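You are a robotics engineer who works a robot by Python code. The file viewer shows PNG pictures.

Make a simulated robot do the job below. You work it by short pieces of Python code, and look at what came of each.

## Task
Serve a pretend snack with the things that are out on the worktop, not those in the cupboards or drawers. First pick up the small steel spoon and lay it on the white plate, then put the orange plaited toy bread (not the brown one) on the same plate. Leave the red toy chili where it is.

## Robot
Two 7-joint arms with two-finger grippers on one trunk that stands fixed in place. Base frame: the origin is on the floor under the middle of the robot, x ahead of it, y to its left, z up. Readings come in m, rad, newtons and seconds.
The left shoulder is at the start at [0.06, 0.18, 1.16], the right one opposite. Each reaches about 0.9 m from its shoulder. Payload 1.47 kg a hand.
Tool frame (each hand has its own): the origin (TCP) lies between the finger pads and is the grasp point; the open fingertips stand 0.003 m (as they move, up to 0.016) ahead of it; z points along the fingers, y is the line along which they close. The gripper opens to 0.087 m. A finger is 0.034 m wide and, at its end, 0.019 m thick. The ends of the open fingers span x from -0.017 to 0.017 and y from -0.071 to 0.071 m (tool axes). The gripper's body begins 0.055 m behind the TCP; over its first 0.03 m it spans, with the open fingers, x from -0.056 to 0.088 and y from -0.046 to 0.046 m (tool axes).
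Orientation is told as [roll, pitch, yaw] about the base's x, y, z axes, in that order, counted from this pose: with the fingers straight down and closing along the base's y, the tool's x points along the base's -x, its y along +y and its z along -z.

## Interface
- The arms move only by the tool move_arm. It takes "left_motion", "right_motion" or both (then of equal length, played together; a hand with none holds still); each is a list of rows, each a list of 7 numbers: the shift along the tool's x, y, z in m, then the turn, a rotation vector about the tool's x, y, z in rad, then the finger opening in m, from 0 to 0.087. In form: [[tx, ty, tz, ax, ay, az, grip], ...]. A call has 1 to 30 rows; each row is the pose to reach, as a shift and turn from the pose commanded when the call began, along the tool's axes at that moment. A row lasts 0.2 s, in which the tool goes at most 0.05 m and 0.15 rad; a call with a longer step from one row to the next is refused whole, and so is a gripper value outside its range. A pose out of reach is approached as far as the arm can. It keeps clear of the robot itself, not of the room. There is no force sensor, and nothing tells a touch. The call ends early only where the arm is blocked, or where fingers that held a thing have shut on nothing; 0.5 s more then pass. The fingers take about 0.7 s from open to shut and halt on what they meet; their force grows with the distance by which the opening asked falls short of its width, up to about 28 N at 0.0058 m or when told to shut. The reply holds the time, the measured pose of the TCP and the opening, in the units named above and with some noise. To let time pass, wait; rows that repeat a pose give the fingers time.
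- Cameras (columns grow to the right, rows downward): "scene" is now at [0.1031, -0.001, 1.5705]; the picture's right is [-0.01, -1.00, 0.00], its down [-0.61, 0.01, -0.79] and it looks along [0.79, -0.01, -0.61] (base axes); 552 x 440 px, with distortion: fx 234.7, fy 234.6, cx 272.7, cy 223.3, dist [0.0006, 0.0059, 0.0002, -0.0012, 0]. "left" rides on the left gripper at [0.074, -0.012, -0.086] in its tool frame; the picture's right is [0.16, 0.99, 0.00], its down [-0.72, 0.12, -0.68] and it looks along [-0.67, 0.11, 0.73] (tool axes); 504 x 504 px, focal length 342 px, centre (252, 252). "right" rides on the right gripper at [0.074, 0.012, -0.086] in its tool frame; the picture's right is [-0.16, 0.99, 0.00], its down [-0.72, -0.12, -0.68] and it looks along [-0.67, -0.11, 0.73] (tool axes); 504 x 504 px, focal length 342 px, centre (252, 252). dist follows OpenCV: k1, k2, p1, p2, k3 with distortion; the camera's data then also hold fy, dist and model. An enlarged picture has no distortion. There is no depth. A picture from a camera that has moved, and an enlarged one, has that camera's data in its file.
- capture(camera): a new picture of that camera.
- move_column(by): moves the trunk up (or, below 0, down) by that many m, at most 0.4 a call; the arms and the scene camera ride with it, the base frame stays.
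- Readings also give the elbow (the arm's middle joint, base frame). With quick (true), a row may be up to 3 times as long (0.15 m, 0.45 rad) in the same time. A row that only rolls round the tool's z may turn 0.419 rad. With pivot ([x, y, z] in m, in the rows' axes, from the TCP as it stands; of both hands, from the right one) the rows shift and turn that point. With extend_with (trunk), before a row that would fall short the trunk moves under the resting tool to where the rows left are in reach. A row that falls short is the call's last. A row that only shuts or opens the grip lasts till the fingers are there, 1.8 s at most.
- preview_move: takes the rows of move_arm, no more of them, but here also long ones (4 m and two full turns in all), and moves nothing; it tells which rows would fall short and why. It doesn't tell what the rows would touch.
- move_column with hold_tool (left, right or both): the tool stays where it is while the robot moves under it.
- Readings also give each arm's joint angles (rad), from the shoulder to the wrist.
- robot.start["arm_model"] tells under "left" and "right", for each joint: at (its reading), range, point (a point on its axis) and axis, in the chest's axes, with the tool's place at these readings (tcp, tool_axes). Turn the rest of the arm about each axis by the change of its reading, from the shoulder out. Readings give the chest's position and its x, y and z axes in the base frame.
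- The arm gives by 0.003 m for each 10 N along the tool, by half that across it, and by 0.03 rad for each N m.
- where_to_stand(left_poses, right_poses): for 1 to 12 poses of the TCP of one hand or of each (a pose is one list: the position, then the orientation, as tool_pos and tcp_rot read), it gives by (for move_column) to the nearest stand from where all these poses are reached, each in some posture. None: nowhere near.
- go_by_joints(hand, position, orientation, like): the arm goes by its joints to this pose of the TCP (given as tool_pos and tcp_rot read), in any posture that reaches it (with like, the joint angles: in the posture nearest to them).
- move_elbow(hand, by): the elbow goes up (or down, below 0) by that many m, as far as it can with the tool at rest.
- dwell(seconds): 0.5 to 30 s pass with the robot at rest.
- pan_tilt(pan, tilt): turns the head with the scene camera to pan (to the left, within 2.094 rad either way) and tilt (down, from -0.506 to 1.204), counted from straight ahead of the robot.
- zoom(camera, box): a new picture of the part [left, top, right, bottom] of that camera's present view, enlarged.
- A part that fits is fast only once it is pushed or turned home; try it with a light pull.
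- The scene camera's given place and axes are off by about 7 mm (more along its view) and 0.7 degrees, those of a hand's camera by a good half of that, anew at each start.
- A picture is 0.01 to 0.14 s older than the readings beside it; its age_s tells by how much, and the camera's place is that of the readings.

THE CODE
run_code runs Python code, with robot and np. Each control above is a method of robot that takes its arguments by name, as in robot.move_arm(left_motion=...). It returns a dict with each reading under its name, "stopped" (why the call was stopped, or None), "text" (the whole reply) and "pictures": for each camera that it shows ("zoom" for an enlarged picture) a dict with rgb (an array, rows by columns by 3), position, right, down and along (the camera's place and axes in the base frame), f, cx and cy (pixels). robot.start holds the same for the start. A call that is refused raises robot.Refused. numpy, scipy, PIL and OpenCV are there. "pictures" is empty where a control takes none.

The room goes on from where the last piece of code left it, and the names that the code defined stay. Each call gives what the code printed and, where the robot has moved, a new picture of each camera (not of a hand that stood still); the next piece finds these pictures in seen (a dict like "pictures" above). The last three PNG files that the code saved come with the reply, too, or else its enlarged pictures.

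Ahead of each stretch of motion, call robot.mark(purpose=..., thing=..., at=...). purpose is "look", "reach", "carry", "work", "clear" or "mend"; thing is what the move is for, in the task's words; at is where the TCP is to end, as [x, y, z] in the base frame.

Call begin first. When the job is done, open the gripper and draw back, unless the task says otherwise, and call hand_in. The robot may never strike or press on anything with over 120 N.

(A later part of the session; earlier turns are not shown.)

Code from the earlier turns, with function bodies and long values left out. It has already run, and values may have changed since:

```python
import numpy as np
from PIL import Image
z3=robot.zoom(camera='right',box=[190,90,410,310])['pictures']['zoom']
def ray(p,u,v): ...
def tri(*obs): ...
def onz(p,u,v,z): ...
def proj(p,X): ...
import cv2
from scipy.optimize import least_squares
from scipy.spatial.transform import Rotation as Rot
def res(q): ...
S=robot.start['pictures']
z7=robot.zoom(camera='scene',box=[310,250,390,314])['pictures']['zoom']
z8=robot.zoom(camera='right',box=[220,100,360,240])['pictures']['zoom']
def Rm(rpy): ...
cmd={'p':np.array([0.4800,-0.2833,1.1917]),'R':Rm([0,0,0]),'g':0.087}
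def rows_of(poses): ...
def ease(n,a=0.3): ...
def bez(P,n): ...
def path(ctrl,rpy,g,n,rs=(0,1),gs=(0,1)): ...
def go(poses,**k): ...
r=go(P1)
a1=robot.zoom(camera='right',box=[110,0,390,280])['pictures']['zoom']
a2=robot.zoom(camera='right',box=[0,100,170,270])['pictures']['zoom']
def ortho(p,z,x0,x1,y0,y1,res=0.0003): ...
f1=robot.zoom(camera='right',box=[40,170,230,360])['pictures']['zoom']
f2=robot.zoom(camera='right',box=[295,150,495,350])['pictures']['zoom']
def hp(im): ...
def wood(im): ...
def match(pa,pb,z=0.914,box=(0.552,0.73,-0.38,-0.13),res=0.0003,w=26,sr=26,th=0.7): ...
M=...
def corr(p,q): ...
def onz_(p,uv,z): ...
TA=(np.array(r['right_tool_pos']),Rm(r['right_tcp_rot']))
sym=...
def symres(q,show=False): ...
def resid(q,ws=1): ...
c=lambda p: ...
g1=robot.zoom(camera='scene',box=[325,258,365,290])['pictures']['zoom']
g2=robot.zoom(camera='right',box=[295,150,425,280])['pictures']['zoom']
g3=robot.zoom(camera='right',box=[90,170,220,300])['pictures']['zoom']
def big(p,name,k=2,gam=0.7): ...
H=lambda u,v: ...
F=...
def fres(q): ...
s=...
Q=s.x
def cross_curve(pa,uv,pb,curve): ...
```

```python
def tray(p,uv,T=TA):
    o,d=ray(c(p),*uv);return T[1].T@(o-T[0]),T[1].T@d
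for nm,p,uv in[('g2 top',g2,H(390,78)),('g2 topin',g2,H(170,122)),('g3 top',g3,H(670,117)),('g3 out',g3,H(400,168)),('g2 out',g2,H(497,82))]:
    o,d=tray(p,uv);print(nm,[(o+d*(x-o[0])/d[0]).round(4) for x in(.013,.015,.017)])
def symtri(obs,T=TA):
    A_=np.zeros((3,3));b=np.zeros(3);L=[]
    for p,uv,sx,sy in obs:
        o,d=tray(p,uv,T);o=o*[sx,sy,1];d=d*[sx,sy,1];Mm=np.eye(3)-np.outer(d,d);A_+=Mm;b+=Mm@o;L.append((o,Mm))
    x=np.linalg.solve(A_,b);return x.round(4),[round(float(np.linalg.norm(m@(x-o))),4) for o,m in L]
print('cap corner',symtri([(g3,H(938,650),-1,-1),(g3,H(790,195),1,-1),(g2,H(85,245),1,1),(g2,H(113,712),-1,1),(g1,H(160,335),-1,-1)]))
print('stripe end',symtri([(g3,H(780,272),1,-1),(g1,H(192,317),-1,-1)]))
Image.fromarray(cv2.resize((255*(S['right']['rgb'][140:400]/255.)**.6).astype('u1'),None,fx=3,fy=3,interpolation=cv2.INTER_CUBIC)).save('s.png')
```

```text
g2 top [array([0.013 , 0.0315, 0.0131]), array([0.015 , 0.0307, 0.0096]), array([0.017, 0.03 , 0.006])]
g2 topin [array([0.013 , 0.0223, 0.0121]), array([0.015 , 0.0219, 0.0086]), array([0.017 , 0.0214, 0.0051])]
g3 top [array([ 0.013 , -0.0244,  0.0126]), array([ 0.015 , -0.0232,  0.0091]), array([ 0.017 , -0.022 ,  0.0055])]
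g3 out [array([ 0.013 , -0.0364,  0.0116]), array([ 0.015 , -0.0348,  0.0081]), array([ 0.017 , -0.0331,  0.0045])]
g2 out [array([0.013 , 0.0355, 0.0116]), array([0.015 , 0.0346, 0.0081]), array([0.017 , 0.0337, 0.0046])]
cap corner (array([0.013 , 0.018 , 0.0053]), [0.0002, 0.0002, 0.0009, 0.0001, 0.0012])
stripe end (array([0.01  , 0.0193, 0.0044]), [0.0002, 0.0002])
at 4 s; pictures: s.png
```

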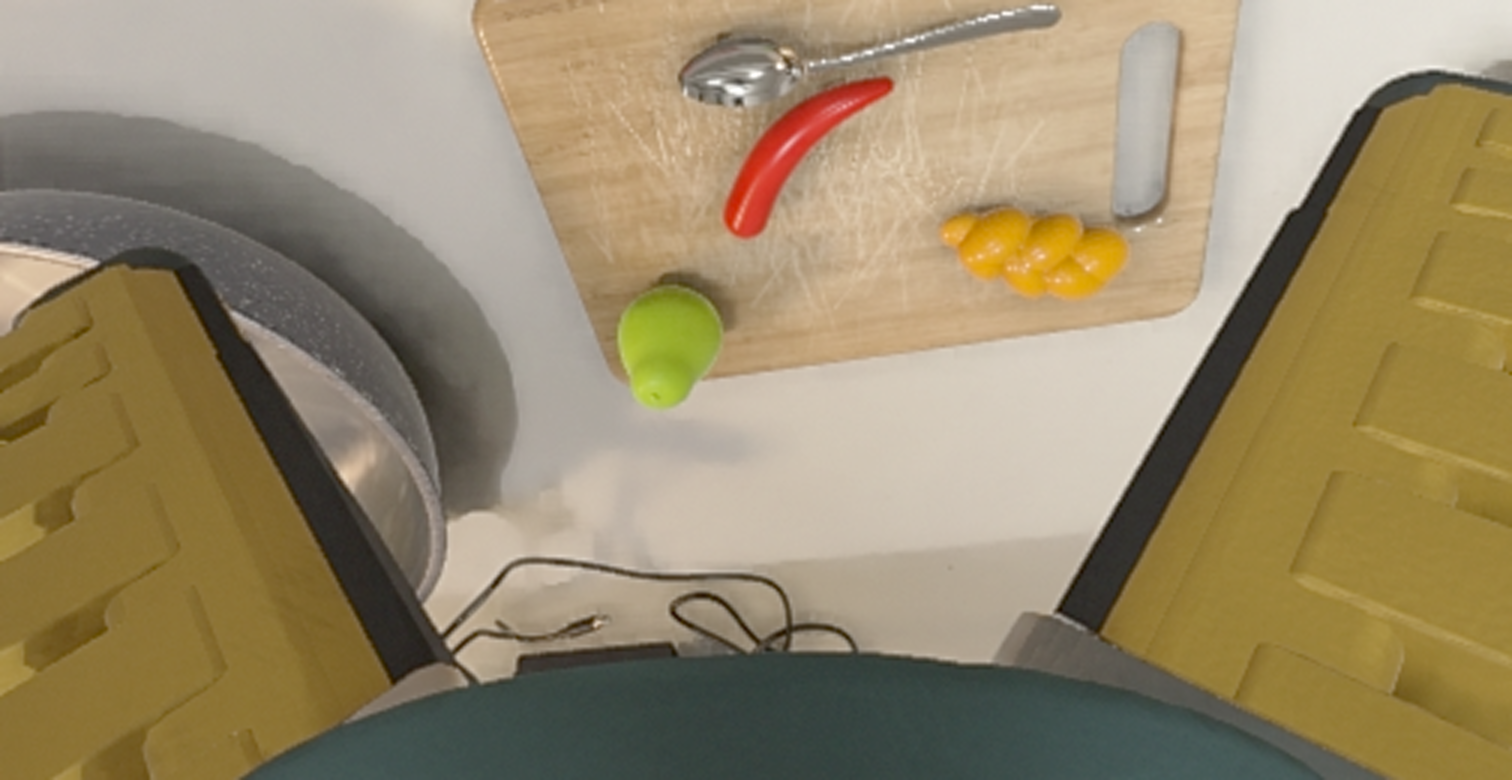

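```python
Y=np.radians(90.8)
robot.mark(purpose='reach',thing='small steel spoon',at=[0.590,-0.2265,0.9395])
r=go(path([[0.590,-0.2265,0.985],[0.590,-0.2265,0.97],[0.590,-0.2265,0.9395]],[0,0,Y],0.024,7))
TB=(np.array(r['right_tool_pos']),Rm(r['right_tcp_rot']))
b1=robot.zoom(camera='right',box=[110,40,390,320])['pictures']['zoom'];b1['cam']='right'
b2=robot.zoom(camera='scene',box=[320,260,372,302])['pictures']['zoom'];b2['cam']='scene'
```

```text
t: 5.3
left_tool_pos: [0.4762, 0.1254, 1.1802]
left_tcp_rot: [-0.002, 0.001, 0.0]
left_finger_gap: 0.0867
left_joint angles: [-0.258, 0.281, 0.033, 1.892, -0.387, 1.105, 0.492]
left_elbow: [0.1927, 0.2623, 1.4919]
right_tool_pos: [0.5892, -0.2256, 0.9413]
right_tcp_rot: [-0.005, 0.002, 1.591]
right_finger_gap: 0.0258
right_joint angles: [0.18, 0.808, 0.113, 1.644, -0.651, 0.763, -1.197]
right_elbow: [0.3467, -0.2991, 1.3555]
right joints allow a turn about the tool's z of: [5.411, -2.094]
trunk travel left (down, up): [-0.16, 0.07]
chest position: [0.0305, 0.0005, 1.16]
chest axes: [[1.0, 0.0, 0.0], [0.0, 1.0, 0.0], [0.0, 0.0, 1.0]]
head pan, tilt: [-0.01, 0.654]
cmd [ 0.59   -0.2265  0.9395] 0.024
at 5 s; pictures: scene, right, 026_zoom.png, 027_zoom.png
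```

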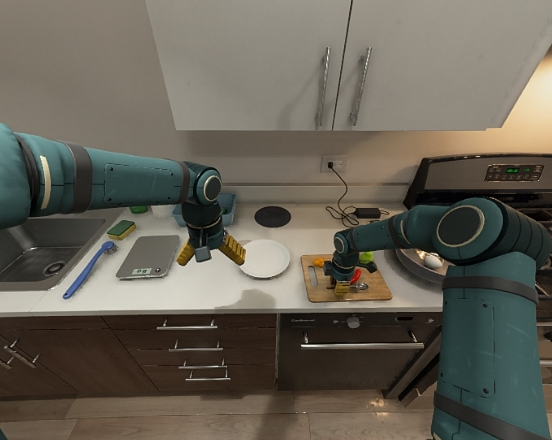

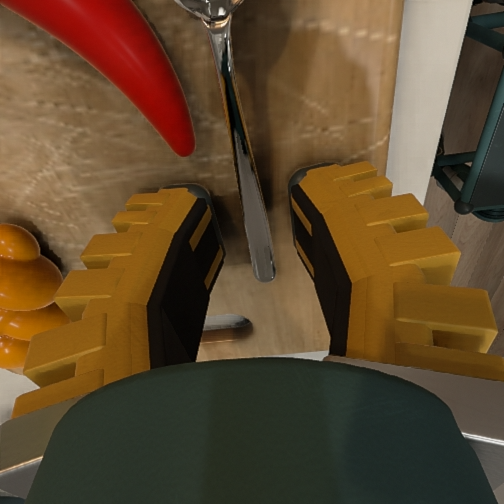

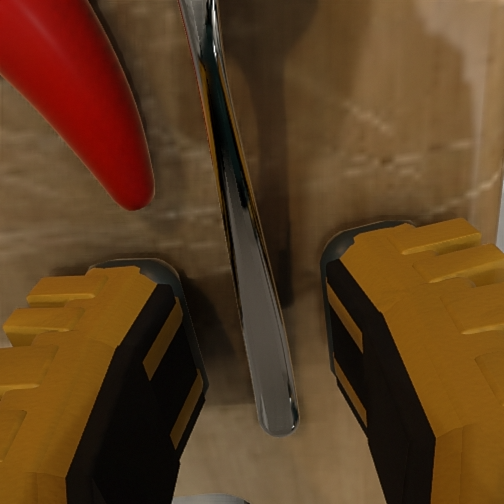

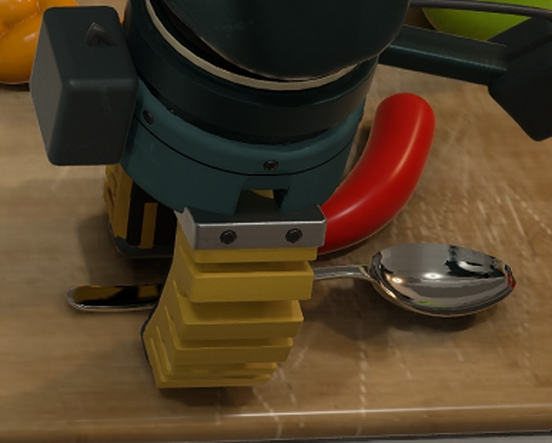

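```python
for n,o in [('handle end',[(c(b1),280,436),(c(b2),66,298)]),('chili tip',[(c(b1),138,210),(c(z7),228,232)])]:
    X,e=tri(*o);print(n,X,e,(TB[1].T@(X-TB[0])).round(4))
print('stripe',symtri([(b1,(143,364),1,-1),(b1,(178,452),-1,-1),(b1,(362,331),1,1),(b1,(366,427),-1,1)],TB))
print('stripe end',symtri([(b1,(176,296),1,-1),(b2,(140,246),-1,-1)],TB))
for z in (0.926,0.9293,0.932):
    m=match(c(a1),c(b1),z=z,box=(0.552,0.68,-0.30,-0.2),w=18,sr=14,th=0.6)+match(c(z7),c(b1),z=z,box=(0.552,0.68,-0.30,-0.2),w=18,sr=14,th=0.6)
    print(z,[(tuple(x[4].tolist()),tuple(x[5].tolist())) for x in m[:10]])
big(b2,'b2.png',gam=0.5)
```

```text
handle end [ 0.5885 -0.1907  0.9321] [0.0001, 0.0001] [-0.0349  0.      0.0091]
chili tip [ 0.6055 -0.2506  0.9342] [0.0, 0.0] [ 0.0253 -0.0158  0.0072]
stripe (array([ 0.0106,  0.0169, -0.0139]), [0.0006, 0.0009, 0.0008, 0.0006])
stripe end (array([0.0102, 0.0129, 0.0022]), [0.0008, 0.0008])
0.926 [((0.57, -0.252), (-1.2, 1.5)), ((0.563, -0.256), (-0.9, 1.5)), ((0.623, -0.249), (-0.9, 1.5)), ((0.571, -0.254), (-4.2, 3.3)), ((0.625, -0.248), (-2.4, 3.6))]
0.9293 [((0.622, -0.25), (-1.5, 0.6)), ((0.571, -0.252), (-1.5, 0.6)), ((0.623, -0.247), (-1.2, 0.6))]
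0.932 [((0.567, -0.258), (-1.2, 0.3)), ((0.622, -0.251), (-2.1, 0.0)), ((0.621, -0.249), (-0.6, -1.5))]
at 5 s; pictures: b2.png
```

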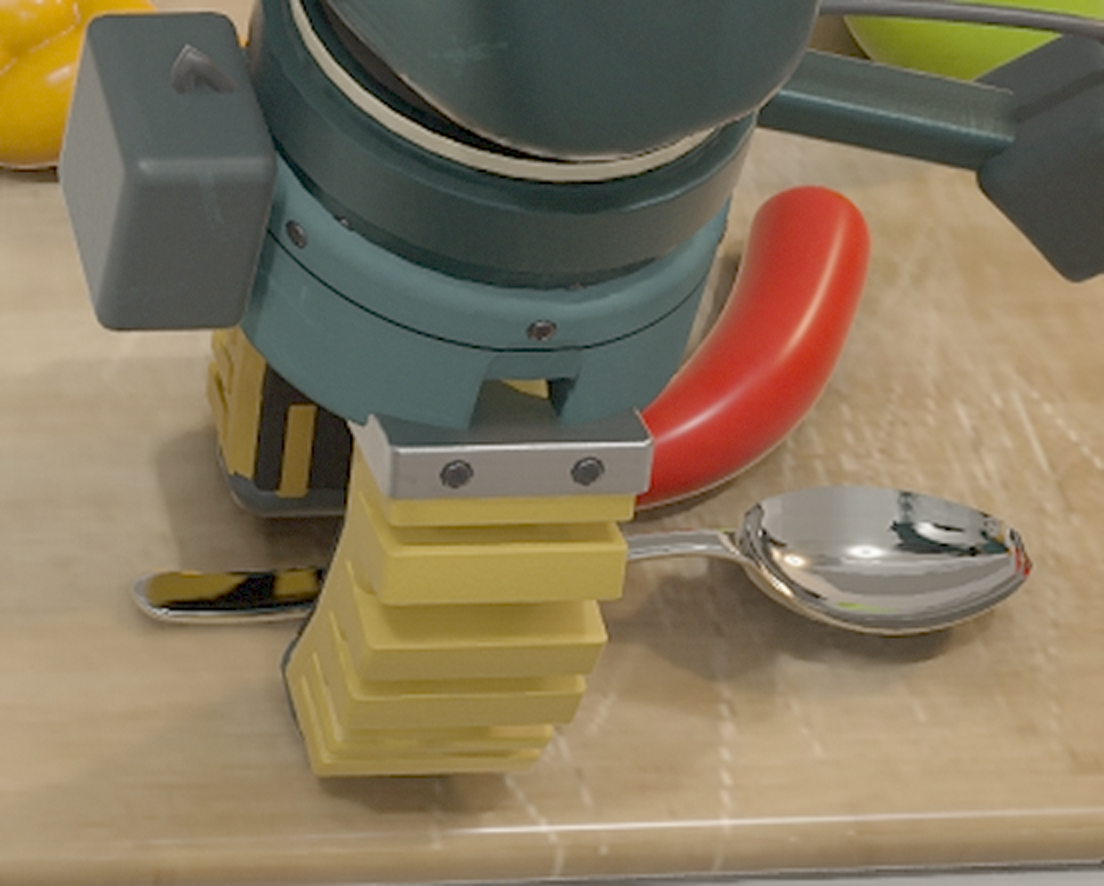

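```python
robot.mark(purpose='reach',thing='small steel spoon',at=[0.590,-0.2265,0.9362])
Rg=cmd['R']
r=go([([0.590,-0.2265,0.9375],Rg,0.024),([0.590,-0.2265,0.9362],Rg,0.019),([0.590,-0.2265,0.9362],Rg,0.0)])
TC=(np.array(r['right_tool_pos']),Rm(r['right_tcp_rot']))
c1=robot.zoom(camera='right',box=[110,40,390,320])['pictures']['zoom'];c1['cam']='right'
c2=robot.zoom(camera='scene',box=[320,260,372,302])['pictures']['zoom'];c2['cam']='scene'
c3=robot.zoom(camera='scene',box=[230,230,300,286])['pictures']['zoom'];c3['cam']='scene'
```

```text
t: 6.3
left_tool_pos: [0.4778, 0.1258, 1.1784]
left_tcp_rot: [-0.002, -0.001, 0.0]
left_finger_gap: 0.0867
left_joint angles: [-0.258, 0.281, 0.033, 1.892, -0.387, 1.105, 0.492]
left_elbow: [0.1927, 0.2623, 1.4919]
right_tool_pos: [0.5897, -0.2268, 0.9411]
right_tcp_rot: [-0.005, 0.004, 1.579]
right_finger_gap: 0.0
right_joint angles: [0.176, 0.81, 0.11, 1.646, -0.651, 0.759, -1.187]
right_elbow: [0.3467, -0.2991, 1.3555]
right joints allow a turn about the tool's z of: [5.411, -2.094]
trunk travel left (down, up): [-0.16, 0.07]
chest position: [0.0291, 0.0001, 1.161]
chest axes: [[1.0, 0.0, 0.0007], [0.0, 1.0, -0.0002], [-0.0007, 0.0002, 1.0]]
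head pan, tilt: [-0.01, 0.654]
cmd [ 0.59   -0.2265  0.9362] 0.0
at 6 s; pictures: scene, right, 030_zoom.png, 031_zoom.png, 032_zoom.png
```

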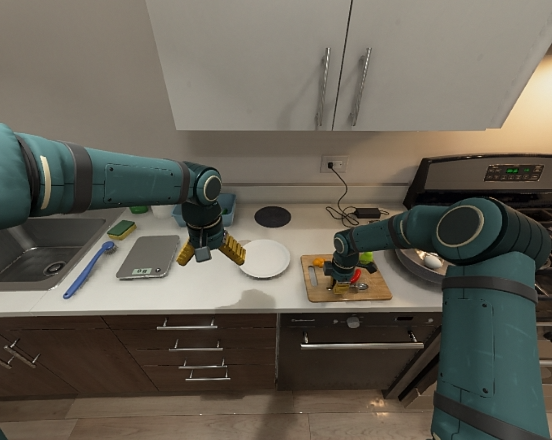

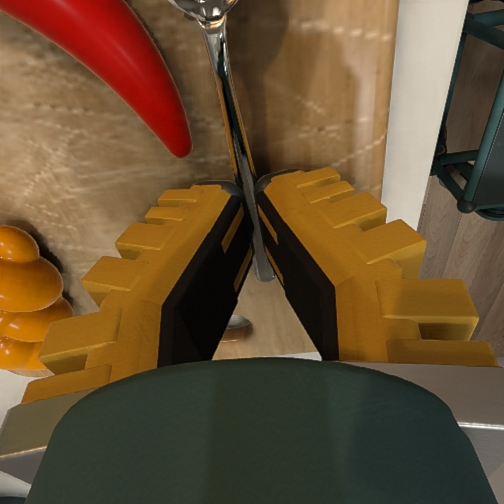

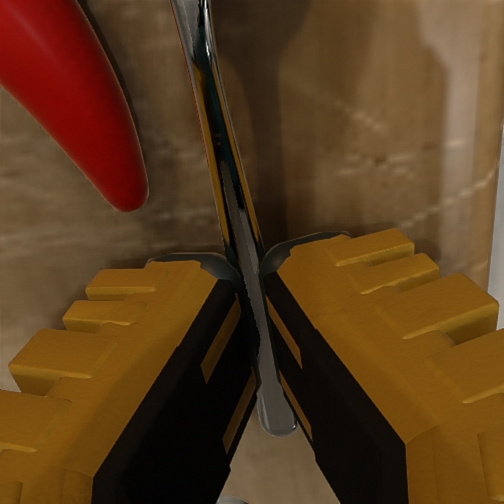

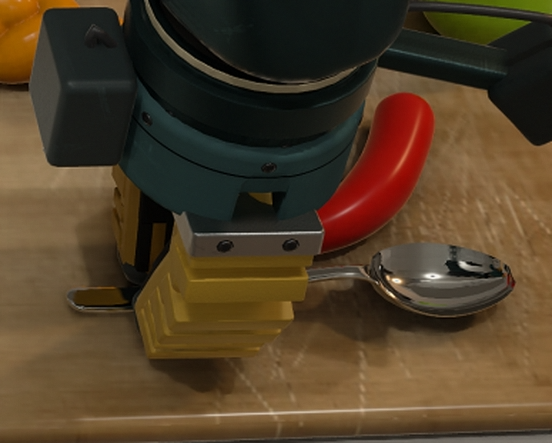

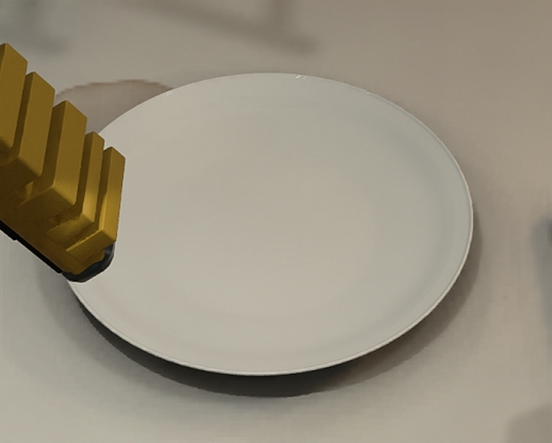

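```python
c4=robot.zoom(camera='right',box=[190,160,320,290])['pictures']['zoom'];c4['cam']='right'
big(c4,'c4.png',gam=0.5);big(c2,'c2.png',gam=0.5)
```

```text
at 6 s; pictures: c4.png, c2.png
```

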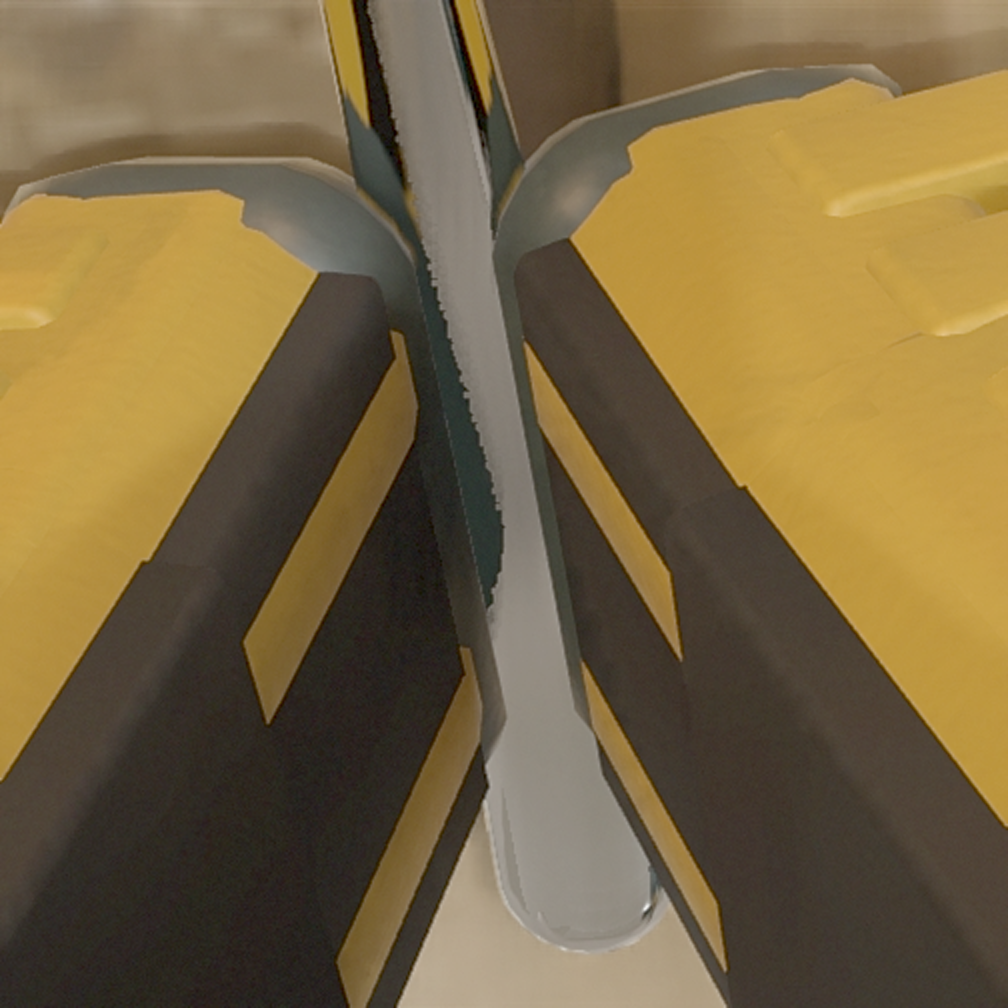

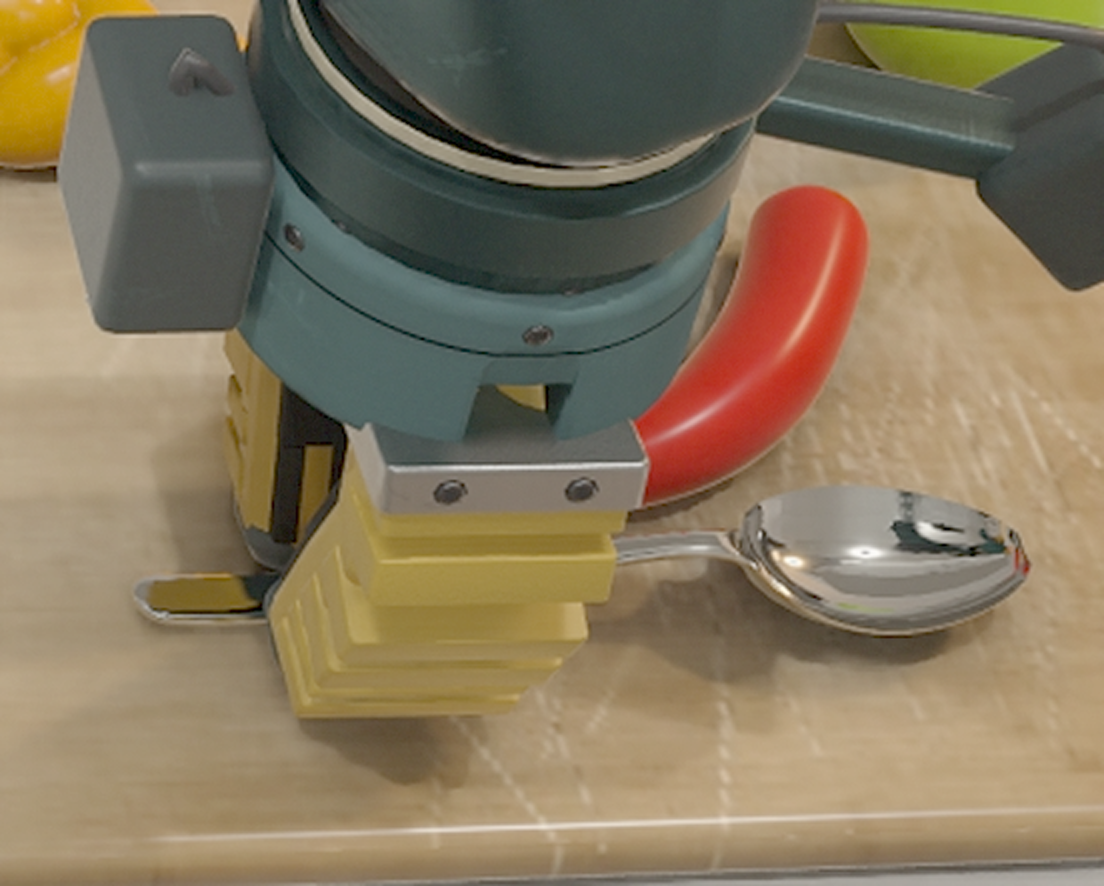

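```python
print({a:b for a,b in c4.items() if a!='rgb'});print({a:b for a,b in c1.items() if a!='rgb'});print({a:b for a,b in b1.items() if a!='rgb'})
print('stripe',symtri([(c4,H(244,643),1,-1),(c4,H(671,573),1,1),(c4,H(727,972),-1,1)],TC))
print('stripe in',symtri([(c4,H(269,724),1,-1),(c4,H(337,962),-1,-1),(c4,H(682,662),1,1),(c4,H(719,902),-1,1)],TC))
print('cap corner',symtri([(c4,H(415,262),1,-1),(c4,H(506,718),-1,-1),(c4,H(494,255),1,1),(c4,H(576,712),-1,1)],TC))
print('pad corner',symtri([(c4,H(318,272),1,-1),(c4,H(568,239),1,1),(c2,H(268,532),-1,-1)],TC))
X,e=tri((c(c4),*H(590,950)),(c(c2),*H(134,596)));print('handle end',X,e,(TC[1].T@(X-TC[0])).round(4))
am=robot.start['arm_model']['right']
def fk(q):
    p=np.array(am['tcp']);Rr=np.array(am['tool_axes']).T
    for i in range(6,-1,-1):
        Rj=Rot.from_rotvec(np.array(am['axis'][i])*(q[i]-am['at'][i])).as_matrix();o=np.array(am['point'][i]);p=o+Rj@(p-o);Rr=Rj@Rr
    return (p+[0.0305,0.0005,1.16]).round(4)
print(fk([0.155, 0.726, 0.162, 1.618, -0.606, 0.892, -1.236]),fk([0.18, 0.808, 0.113, 1.644, -0.651, 0.763, -1.197]),fk(r['right_joint angles']))
rr=robot.capture(camera='right');print(rr['text'])
```

```text
{'position': array([ 0.5758, -0.3002,  1.0281]), 'right': array([-0.9886,  0.1502, -0.0062]), 'down': array([0.106 , 0.7255, 0.68  ]), 'along': array([ 0.1066,  0.6717, -0.7332]), 'f': 1326.2, 'cx': 240.4, 'cy': 356.7, 'age_s': 0.047, 'cam': 'right'}
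{'position': array([ 0.5758, -0.3002,  1.0281]), 'right': array([-0.9886,  0.1502, -0.0062]), 'down': array([0.106 , 0.7255, 0.68  ]), 'along': array([ 0.1066,  0.6717, -0.7332]), 'f': 615.7, 'cx': 255.6, 'cy': 381.6, 'age_s': 0.047, 'cam': 'right'}
{'position': array([ 0.578 , -0.3015,  1.0283]), 'right': array([-0.9902,  0.1397, -0.0036]), 'down': array([0.1002, 0.7272, 0.6791]), 'along': array([ 0.0975,  0.6721, -0.734 ]), 'f': 615.7, 'cx': 255.6, 'cy': 381.6, 'age_s': 0.048, 'cam': 'right'}
stripe (array([ 0.0095,  0.0082, -0.0178]), [0.0032, 0.0016, 0.0017])
stripe in (array([ 0.0062,  0.0074, -0.0182]), [0.0025, 0.0025, 0.0024, 0.0025])
cap corner (array([0.0121, 0.0016, 0.0003]), [0.0027, 0.0026, 0.0026, 0.0026])
pad corner (array([0.0128, 0.0048, 0.0006]), [0.0024, 0.0024, 0.0019])
handle end [ 0.5874 -0.1906  0.9334] [0.0001, 0.0001] [-0.0362  0.002   0.0075]
[ 0.5956 -0.2153  1.0001] [ 0.5904 -0.2265  0.9407] [ 0.59   -0.225   0.9396]
taken
at 6 s; pictures: none, as the robot has not moved
```

```python
robot.mark(purpose='carry',thing='small steel spoon',at=[0.590,-0.2265,0.965])
r=go(path([[0.590,-0.2265,0.965]],[0,0,Y],0.0,5))
d1=robot.zoom(camera='scene',box=[315,250,380,302])['pictures']['zoom'];d1['cam']='scene'
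d2=robot.zoom(camera='right',box=[190,160,320,290])['pictures']['zoom'];d2['cam']='right'
```

```text
t: 7.2
left_tool_pos: [0.4783, 0.1256, 1.1784]
left_tcp_rot: [-0.002, 0.001, 0.0]
left_finger_gap: 0.0867
left_joint angles: [-0.258, 0.281, 0.033, 1.892, -0.387, 1.105, 0.49]
left_elbow: [0.1927, 0.2623, 1.4919]
right_tool_pos: [0.5889, -0.2268, 0.9558]
right_tcp_rot: [-0.005, 0.002, 1.581]
right_finger_gap: 0.0
right_joint angles: [0.176, 0.778, 0.122, 1.651, -0.639, 0.785, -1.199]
right_elbow: [0.3419, -0.3006, 1.3638]
right joints allow a turn about the tool's z of: [5.411, -2.094]
trunk travel left (down, up): [-0.16, 0.07]
chest position: [0.0296, 0.0, 1.1609]
chest axes: [[1.0, 0.0, 0.0003], [0.0, 1.0, -0.0001], [-0.0003, 0.0001, 1.0]]
head pan, tilt: [-0.01, 0.654]
stopped in row 4 (right hand): the held thing left the tool; the commanded pose is now the measured one
cmd [ 0.59   -0.2265  0.9362] 0.0
at 7 s; pictures: scene, right, 037_zoom.png, 038_zoom.png
```

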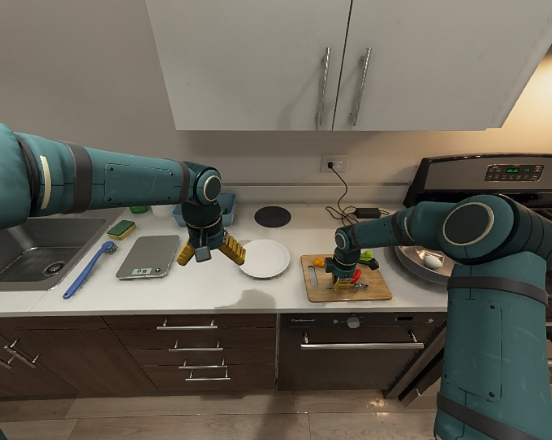

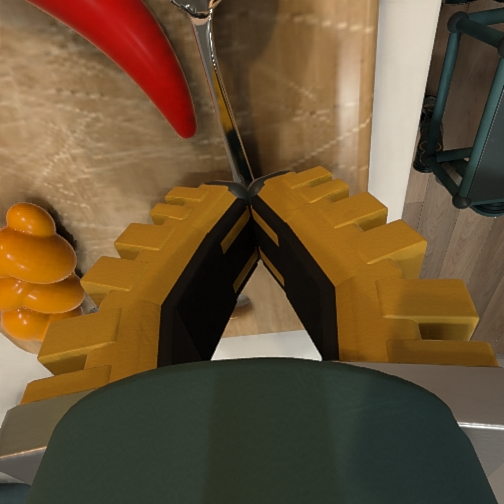

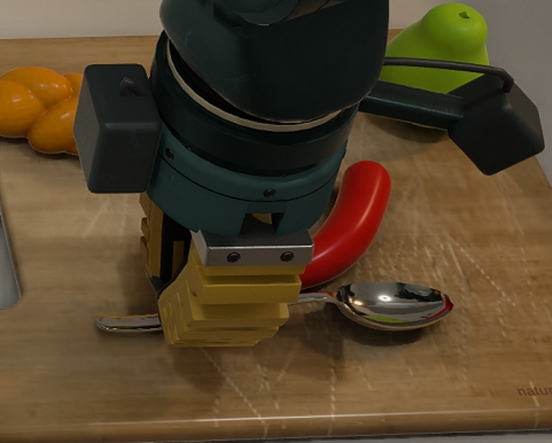

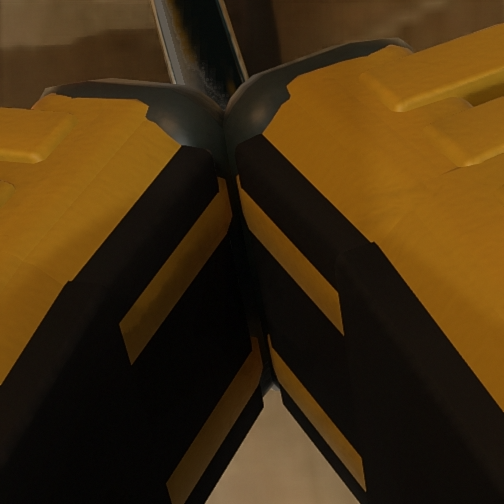

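```python
cmd['p']=np.array(r['right_tool_pos']);cmd['R']=Rm(r['right_tcp_rot']);cmd['g']=0.0
print('fk',fk(r['right_joint angles']))
cA=c(a1);BA_=np.stack([cA['right'],cA['down'],cA['along']],1)
Rct=TA[1].T@BA_;pct=TA[1].T@(cA['position']-TA[0])
def toolof(p):
    pc=c(p);B=np.stack([pc['right'],pc['down'],pc['along']],1);Rt=B@np.linalg.inv(Rct);return pc['position']-Rt@pct,Rt
TC2=toolof(c4);TD=toolof(d2);print(toolof(b1)[0],TC2[0],TD[0])
print('stripe',symtri([(c4,H(244,643),1,-1),(c4,H(671,573),1,1),(c4,H(727,972),-1,1)],TC2))
print('stripe in',symtri([(c4,H(269,724),1,-1),(c4,H(337,962),-1,-1),(c4,H(682,662),1,1),(c4,H(719,902),-1,1)],TC2))
print('cap corner',symtri([(c4,H(415,262),1,-1),(c4,H(506,718),-1,-1),(c4,H(494,255),1,1),(c4,H(576,712),-1,1)],TC2))
e1=robot.zoom(camera='scene',box=[320,260,372,302])['pictures']['zoom'];e1['cam']='scene'
e2=robot.zoom(camera='right',box=[80,0,330,250])['pictures']['zoom'];e2['cam']='right'
big(e1,'e1.png',gam=.6);big(e2,'e2.png',gam=.6)
def grid(p,z,box,res=0.0002):
    im=ortho(p,z,*box,res).copy();im=(255*(im/255.)**.7).astype('u1')
    for x in np.arange(np.ceil(box[0]*100)/100,box[1],.01):
        v=int((box[1]-x)/res);cv2.line(im,(0,v),(im.shape[1],v),(0,255,255),1);cv2.putText(im,'%.2f'%x,(0,v-2),0,.4,(0,0,255))
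    for y in np.arange(np.ceil(box[2]*100)/100,box[3],.01):
        u=int((box[3]-y)/res);cv2.line(im,(u,0),(u,im.shape[0]),(0,255,255),1);cv2.putText(im,'%.2f'%y,(u,10),0,.35,(0,0,255))
    return im
Image.fromarray(grid(c(z3),0.938,(0.54,0.73,-0.35,-0.14))).save('gr.png')
```

```text
fk [ 0.5898 -0.2259  0.9563]
[ 0.58855452 -0.22572091  0.94075498] [ 0.58739375 -0.22445706  0.94064382] [ 0.5865733  -0.22472629  0.95552151]
stripe (array([ 0.0103,  0.0075, -0.0165]), [0.0004, 0.0003, 0.0002])
stripe in (array([ 0.0064,  0.0076, -0.0167]), [0.0002, 0.0004, 0.0003, 0.0004])
cap corner (array([0.0124, 0.0016, 0.0024]), [0.0001, 0.0001, 0.0001, 0.0001])
at 7 s; pictures: e1.png, e2.png, gr.png
```

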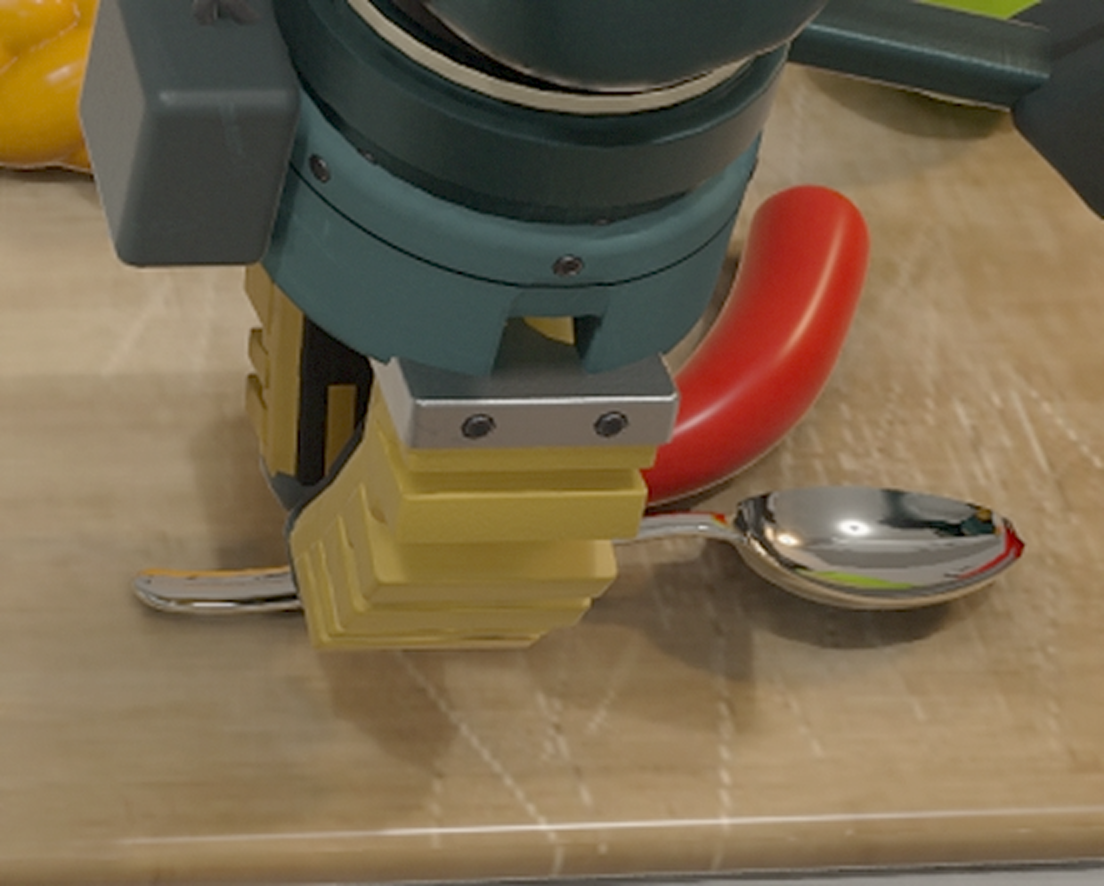

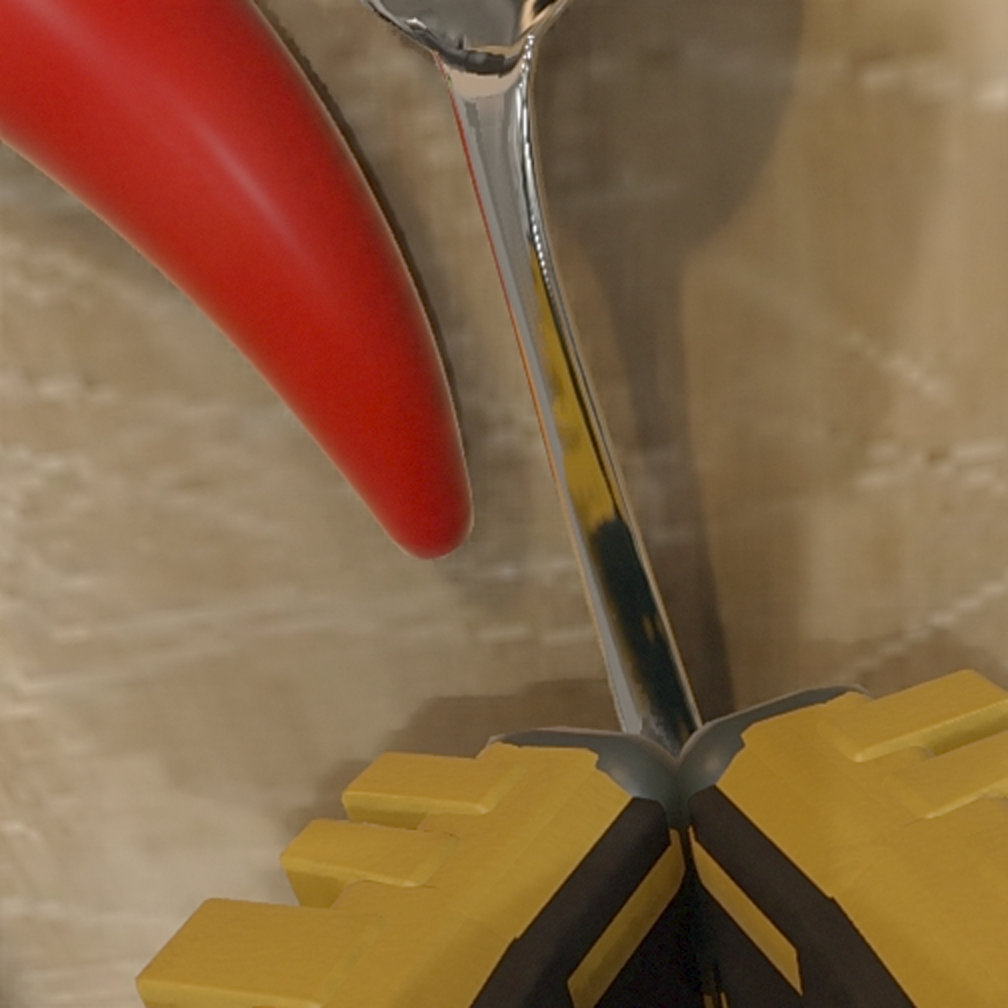

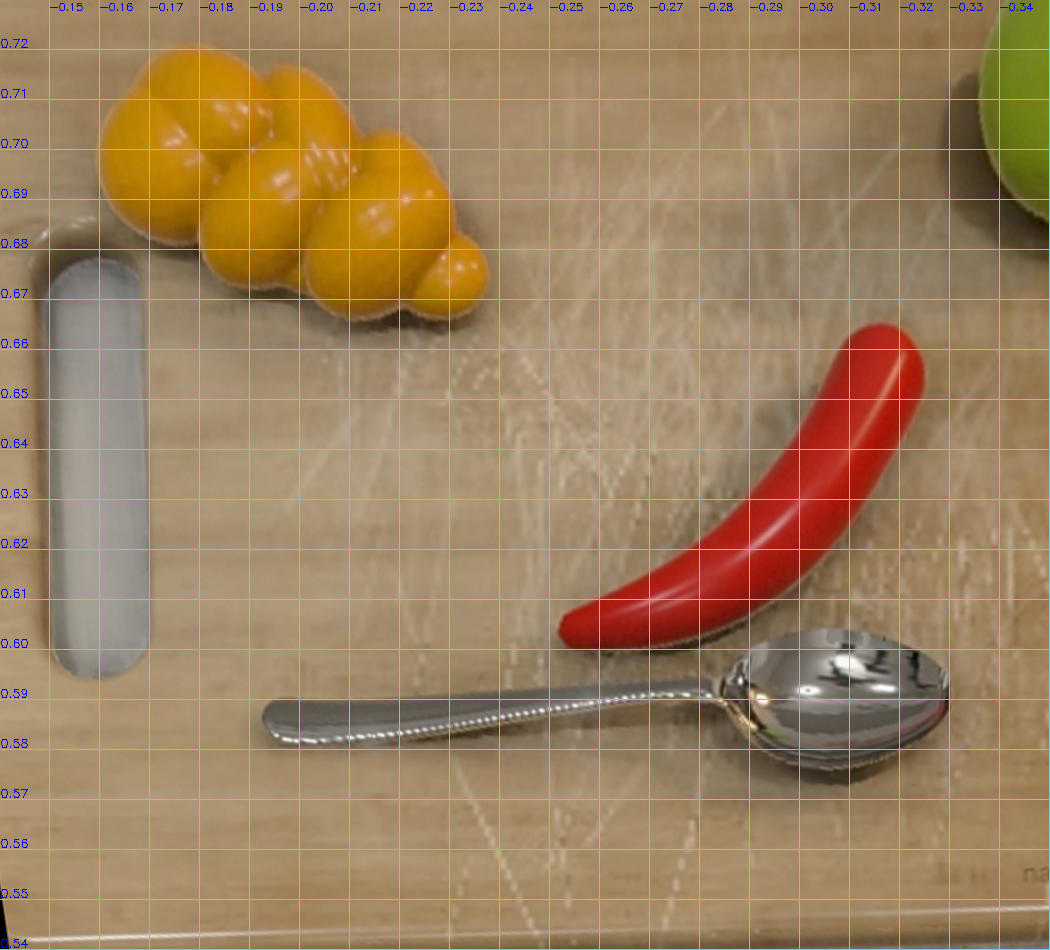

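```python
TD=toolof(e2)
for nm,uv,z in[('chili tip',H(435,558),0.9335),('handle',H(662,725),0.9355),('handle',H(610,560),0.9375),('handle',H(530,300),0.941),('neck',H(490,90),0.9434)]:
    X=onz_(c(e2),uv,z);print(nm,X.round(4),(X-TD[0]).round(4))
print(cmd['p'])
```

```text
chili tip [ 0.6055 -0.2487  0.9335] [ 0.0189 -0.024  -0.022 ]
handle [ 0.5892 -0.2318  0.9355] [ 0.0027 -0.007  -0.02  ]
handle [ 0.5907 -0.2482  0.9375] [ 0.0042 -0.0235 -0.018 ]
handle [ 0.5923 -0.2686  0.941 ] [ 0.0057 -0.0439 -0.0145]
neck [ 0.5917 -0.281   0.9434] [ 0.0052 -0.0563 -0.0121]
[ 0.5889 -0.2268  0.9558]
at 7 s; pictures: none, as the robot has not moved
```

```python
robot.mark(purpose='mend',thing='small steel spoon',at=[0.5912,-0.230,0.9392])
Y=np.radians(94)
P=path([[0.5912,-0.230,0.950],[0.5912,-0.230,0.9392]],[0,0,Y],0.016,5,gs=(0,0.05))
P.append((P[-1][0],P[-1][1],0.0))
r=go(P);print('fk',fk(r['right_joint angles']))
h1=robot.zoom(camera='right',box=[190,160,320,290])['pictures']['zoom'];h1['cam']='right';print(toolof(h1)[0])
h2=robot.zoom(camera='scene',box=[320,260,372,302])['pictures']['zoom'];h2['cam']='scene'
big(h1,'h1.png',gam=0.5);big(h2,'h2.png',gam=0.5)
```

```text
t: 9.4
left_tool_pos: [0.4783, 0.1257, 1.1782]
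left_tcp_rot: [-0.002, 0.001, 0.0]
left_finger_gap: 0.0867
left_joint angles: [-0.258, 0.281, 0.033, 1.892, -0.387, 1.105, 0.492]
left_elbow: [0.1927, 0.2623, 1.4919]
right_tool_pos: [0.5918, -0.2305, 0.9412]
right_tcp_rot: [-0.001, 0.003, 1.647]
right_finger_gap: 0.0
right_joint angles: [0.195, 0.813, 0.127, 1.632, -0.66, 0.775, -1.26]
right_elbow: [0.3448, -0.3002, 1.3524]
right joints allow a turn about the tool's z of: [5.411, -1.92]
trunk travel left (down, up): [-0.16, 0.07]
chest position: [0.0296, 0.0, 1.1609]
chest axes: [[1.0, 0.0, 0.0003], [0.0, 1.0, -0.0001], [-0.0003, 0.0001, 1.0]]
head pan, tilt: [-0.01, 0.654]
cmd [ 0.5912 -0.23    0.9392] 0.0
fk [ 0.5923 -0.23    0.9403]
[ 0.58973563 -0.23039776  0.93969938]
at 9 s; pictures: scene, right, h1.png, h2.png
```

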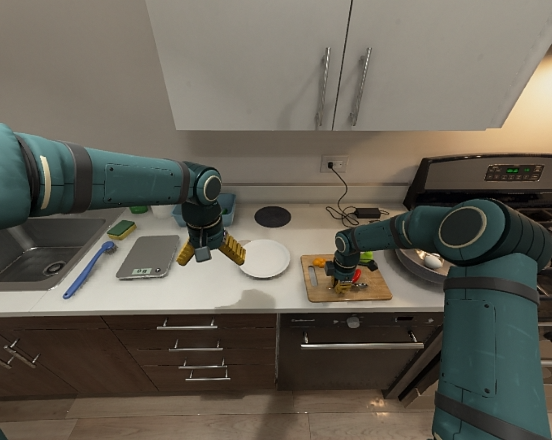

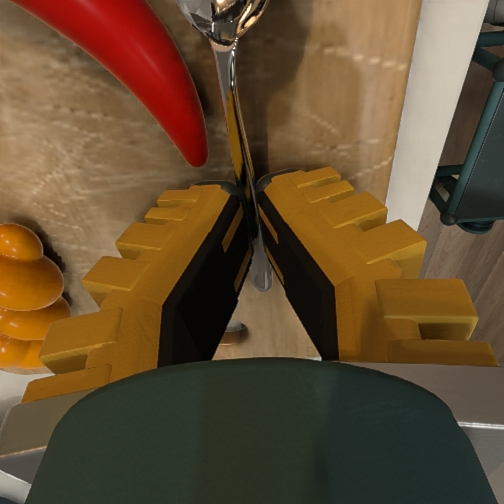

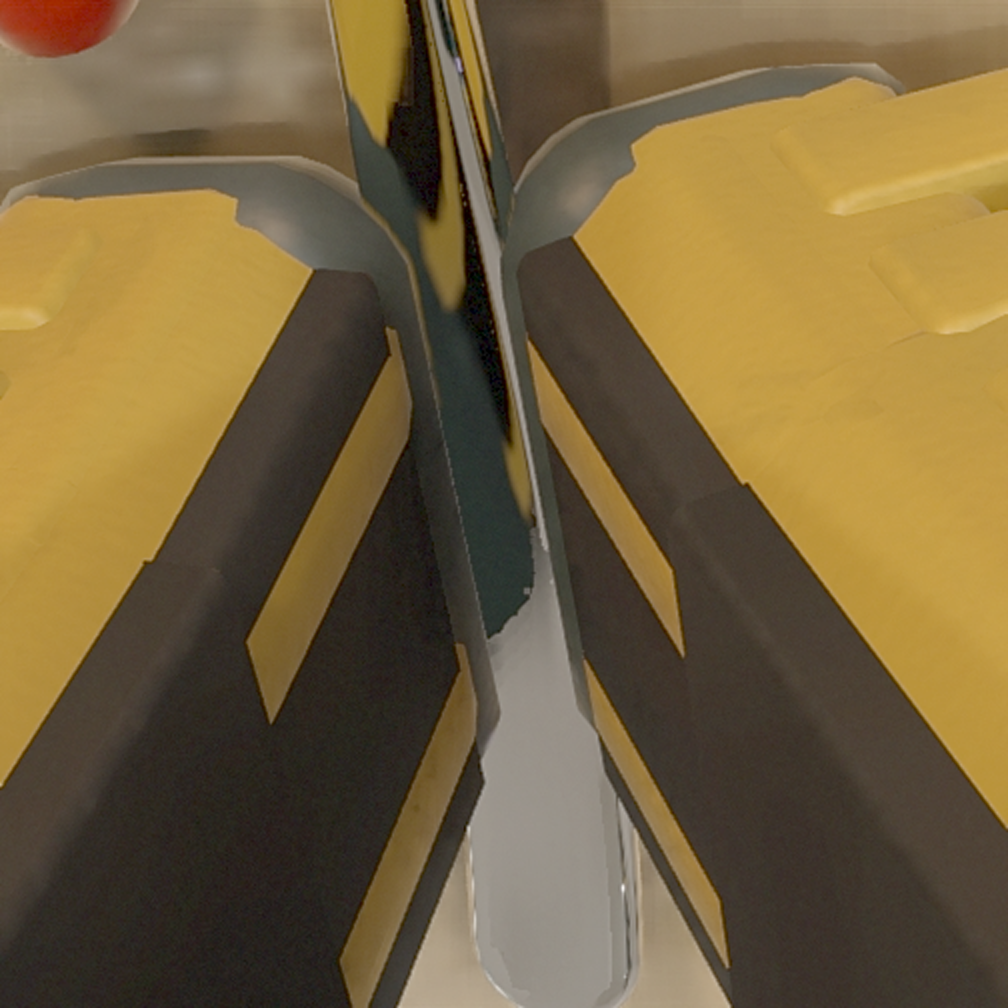

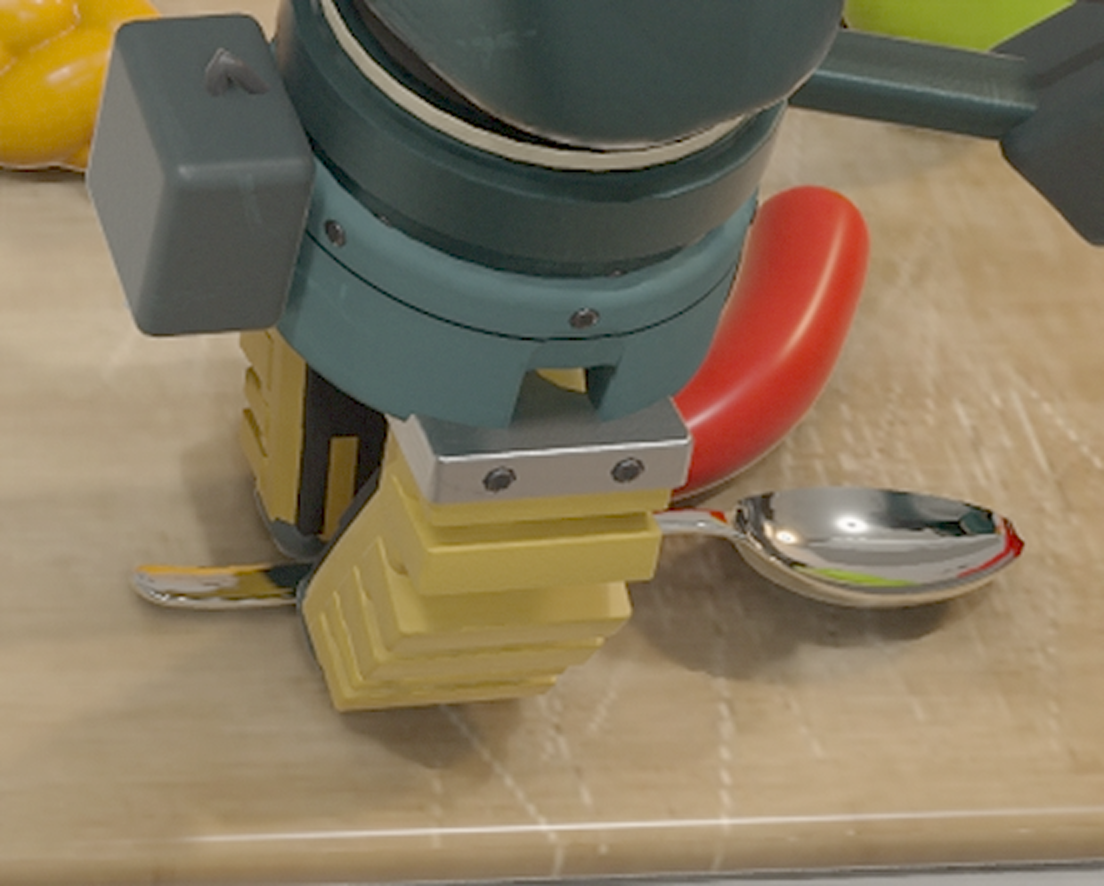

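```python
robot.mark(purpose='mend',thing='small steel spoon',at=[0.581,-0.195,0.9392])
Y=np.radians(90)
r=go(path([[0.583,-0.220,0.9392],[0.581,-0.195,0.9392]],[0,0,Y],0.0,6));print('fk',fk(r['right_joint angles']))
i1=robot.zoom(camera='right',box=[100,0,400,300])['pictures']['zoom'];i1['cam']='right';print(toolof(i1)[0])
i2=robot.zoom(camera='scene',box=[310,250,390,314])['pictures']['zoom'];i2['cam']='scene'
```

```text
t: 10.9
left_tool_pos: [0.4783, 0.1256, 1.1783]
left_tcp_rot: [-0.002, 0.001, 0.0]
left_finger_gap: 0.0867
left_joint angles: [-0.258, 0.281, 0.033, 1.892, -0.387, 1.105, 0.492]
left_elbow: [0.1927, 0.2623, 1.4919]
right_tool_pos: [0.5818, -0.1954, 0.941]
right_tcp_rot: [-0.004, -0.002, 1.572]
right_finger_gap: 0.0
right_joint angles: [0.119, 0.806, 0.101, 1.688, -0.654, 0.738, -1.112]
right_elbow: [0.3472, -0.2869, 1.3592]
right joints allow a turn about the tool's z of: [5.411, -2.094]
trunk travel left (down, up): [-0.16, 0.07]
chest position: [0.0296, -0.0002, 1.1609]
chest axes: [[1.0, 0.0, 0.0003], [0.0, 1.0, 0.0001], [-0.0003, -0.0001, 1.0]]
head pan, tilt: [-0.01, 0.654]
cmd [ 0.581  -0.195   0.9392] 0.0
fk [ 0.5824 -0.1952  0.9416]
[ 0.57913837 -0.19567943  0.94034648]
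at 11 s; pictures: scene, right, 047_zoom.png, 048_zoom.png
```

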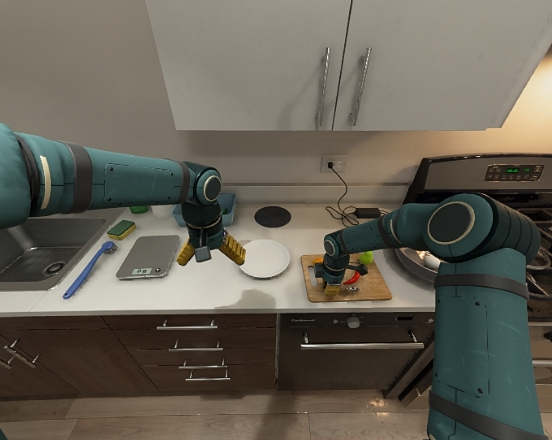

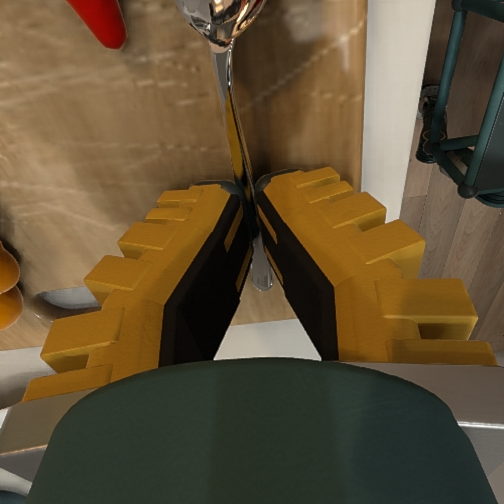

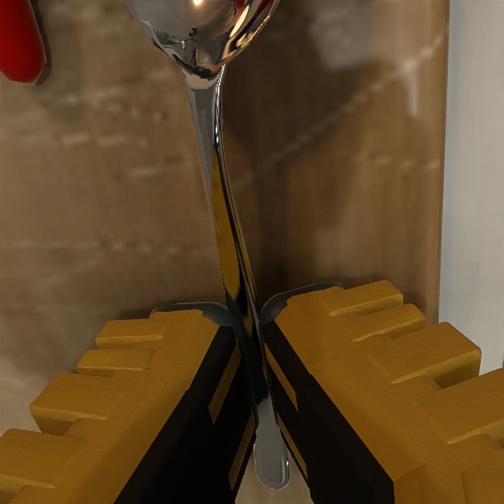

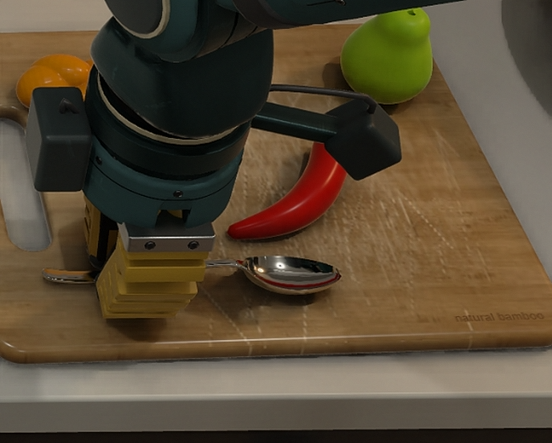

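```python
TI=toolof(i1)
for nm,uv,z in[('chili tip',(25,83),0.9335),('handle',(240,290),0.9365),('handle',(222,200),0.939),('handle',(207,120),0.9415),('neck',(205,86),0.9434),('end',(273,488),0.932)]:
    X=onz_(c(i1),uv,z);print(nm,X.round(4),(X-TI[0]).round(4))
print(tri((c(i1),205,86),(c(i2),238,262)),tri((c(i1),273,488),(c(i2),42,273)))
```

```text
chili tip [ 0.605  -0.2506  0.9335] [ 0.0259 -0.0549 -0.0068]
handle [ 0.5798 -0.2146  0.9365] [ 0.0007 -0.0189 -0.0038]
handle [ 0.5796 -0.2317  0.939 ] [ 0.0005 -0.0361 -0.0013]
handle [ 0.5792 -0.2438  0.9415] [ 0.0001 -0.0481  0.0012]
neck [ 0.5784 -0.2482  0.9434] [-0.0007 -0.0525  0.0031]
end [ 0.5817 -0.1558  0.932 ] [ 0.0025  0.0399 -0.0083]
(array([ 0.579 , -0.2477,  0.9447]), [0.001, 0.001]) (array([ 0.5821, -0.1567,  0.9334]), [0.0007, 0.0007])
at 11 s; pictures: none, as the robot has not moved
```

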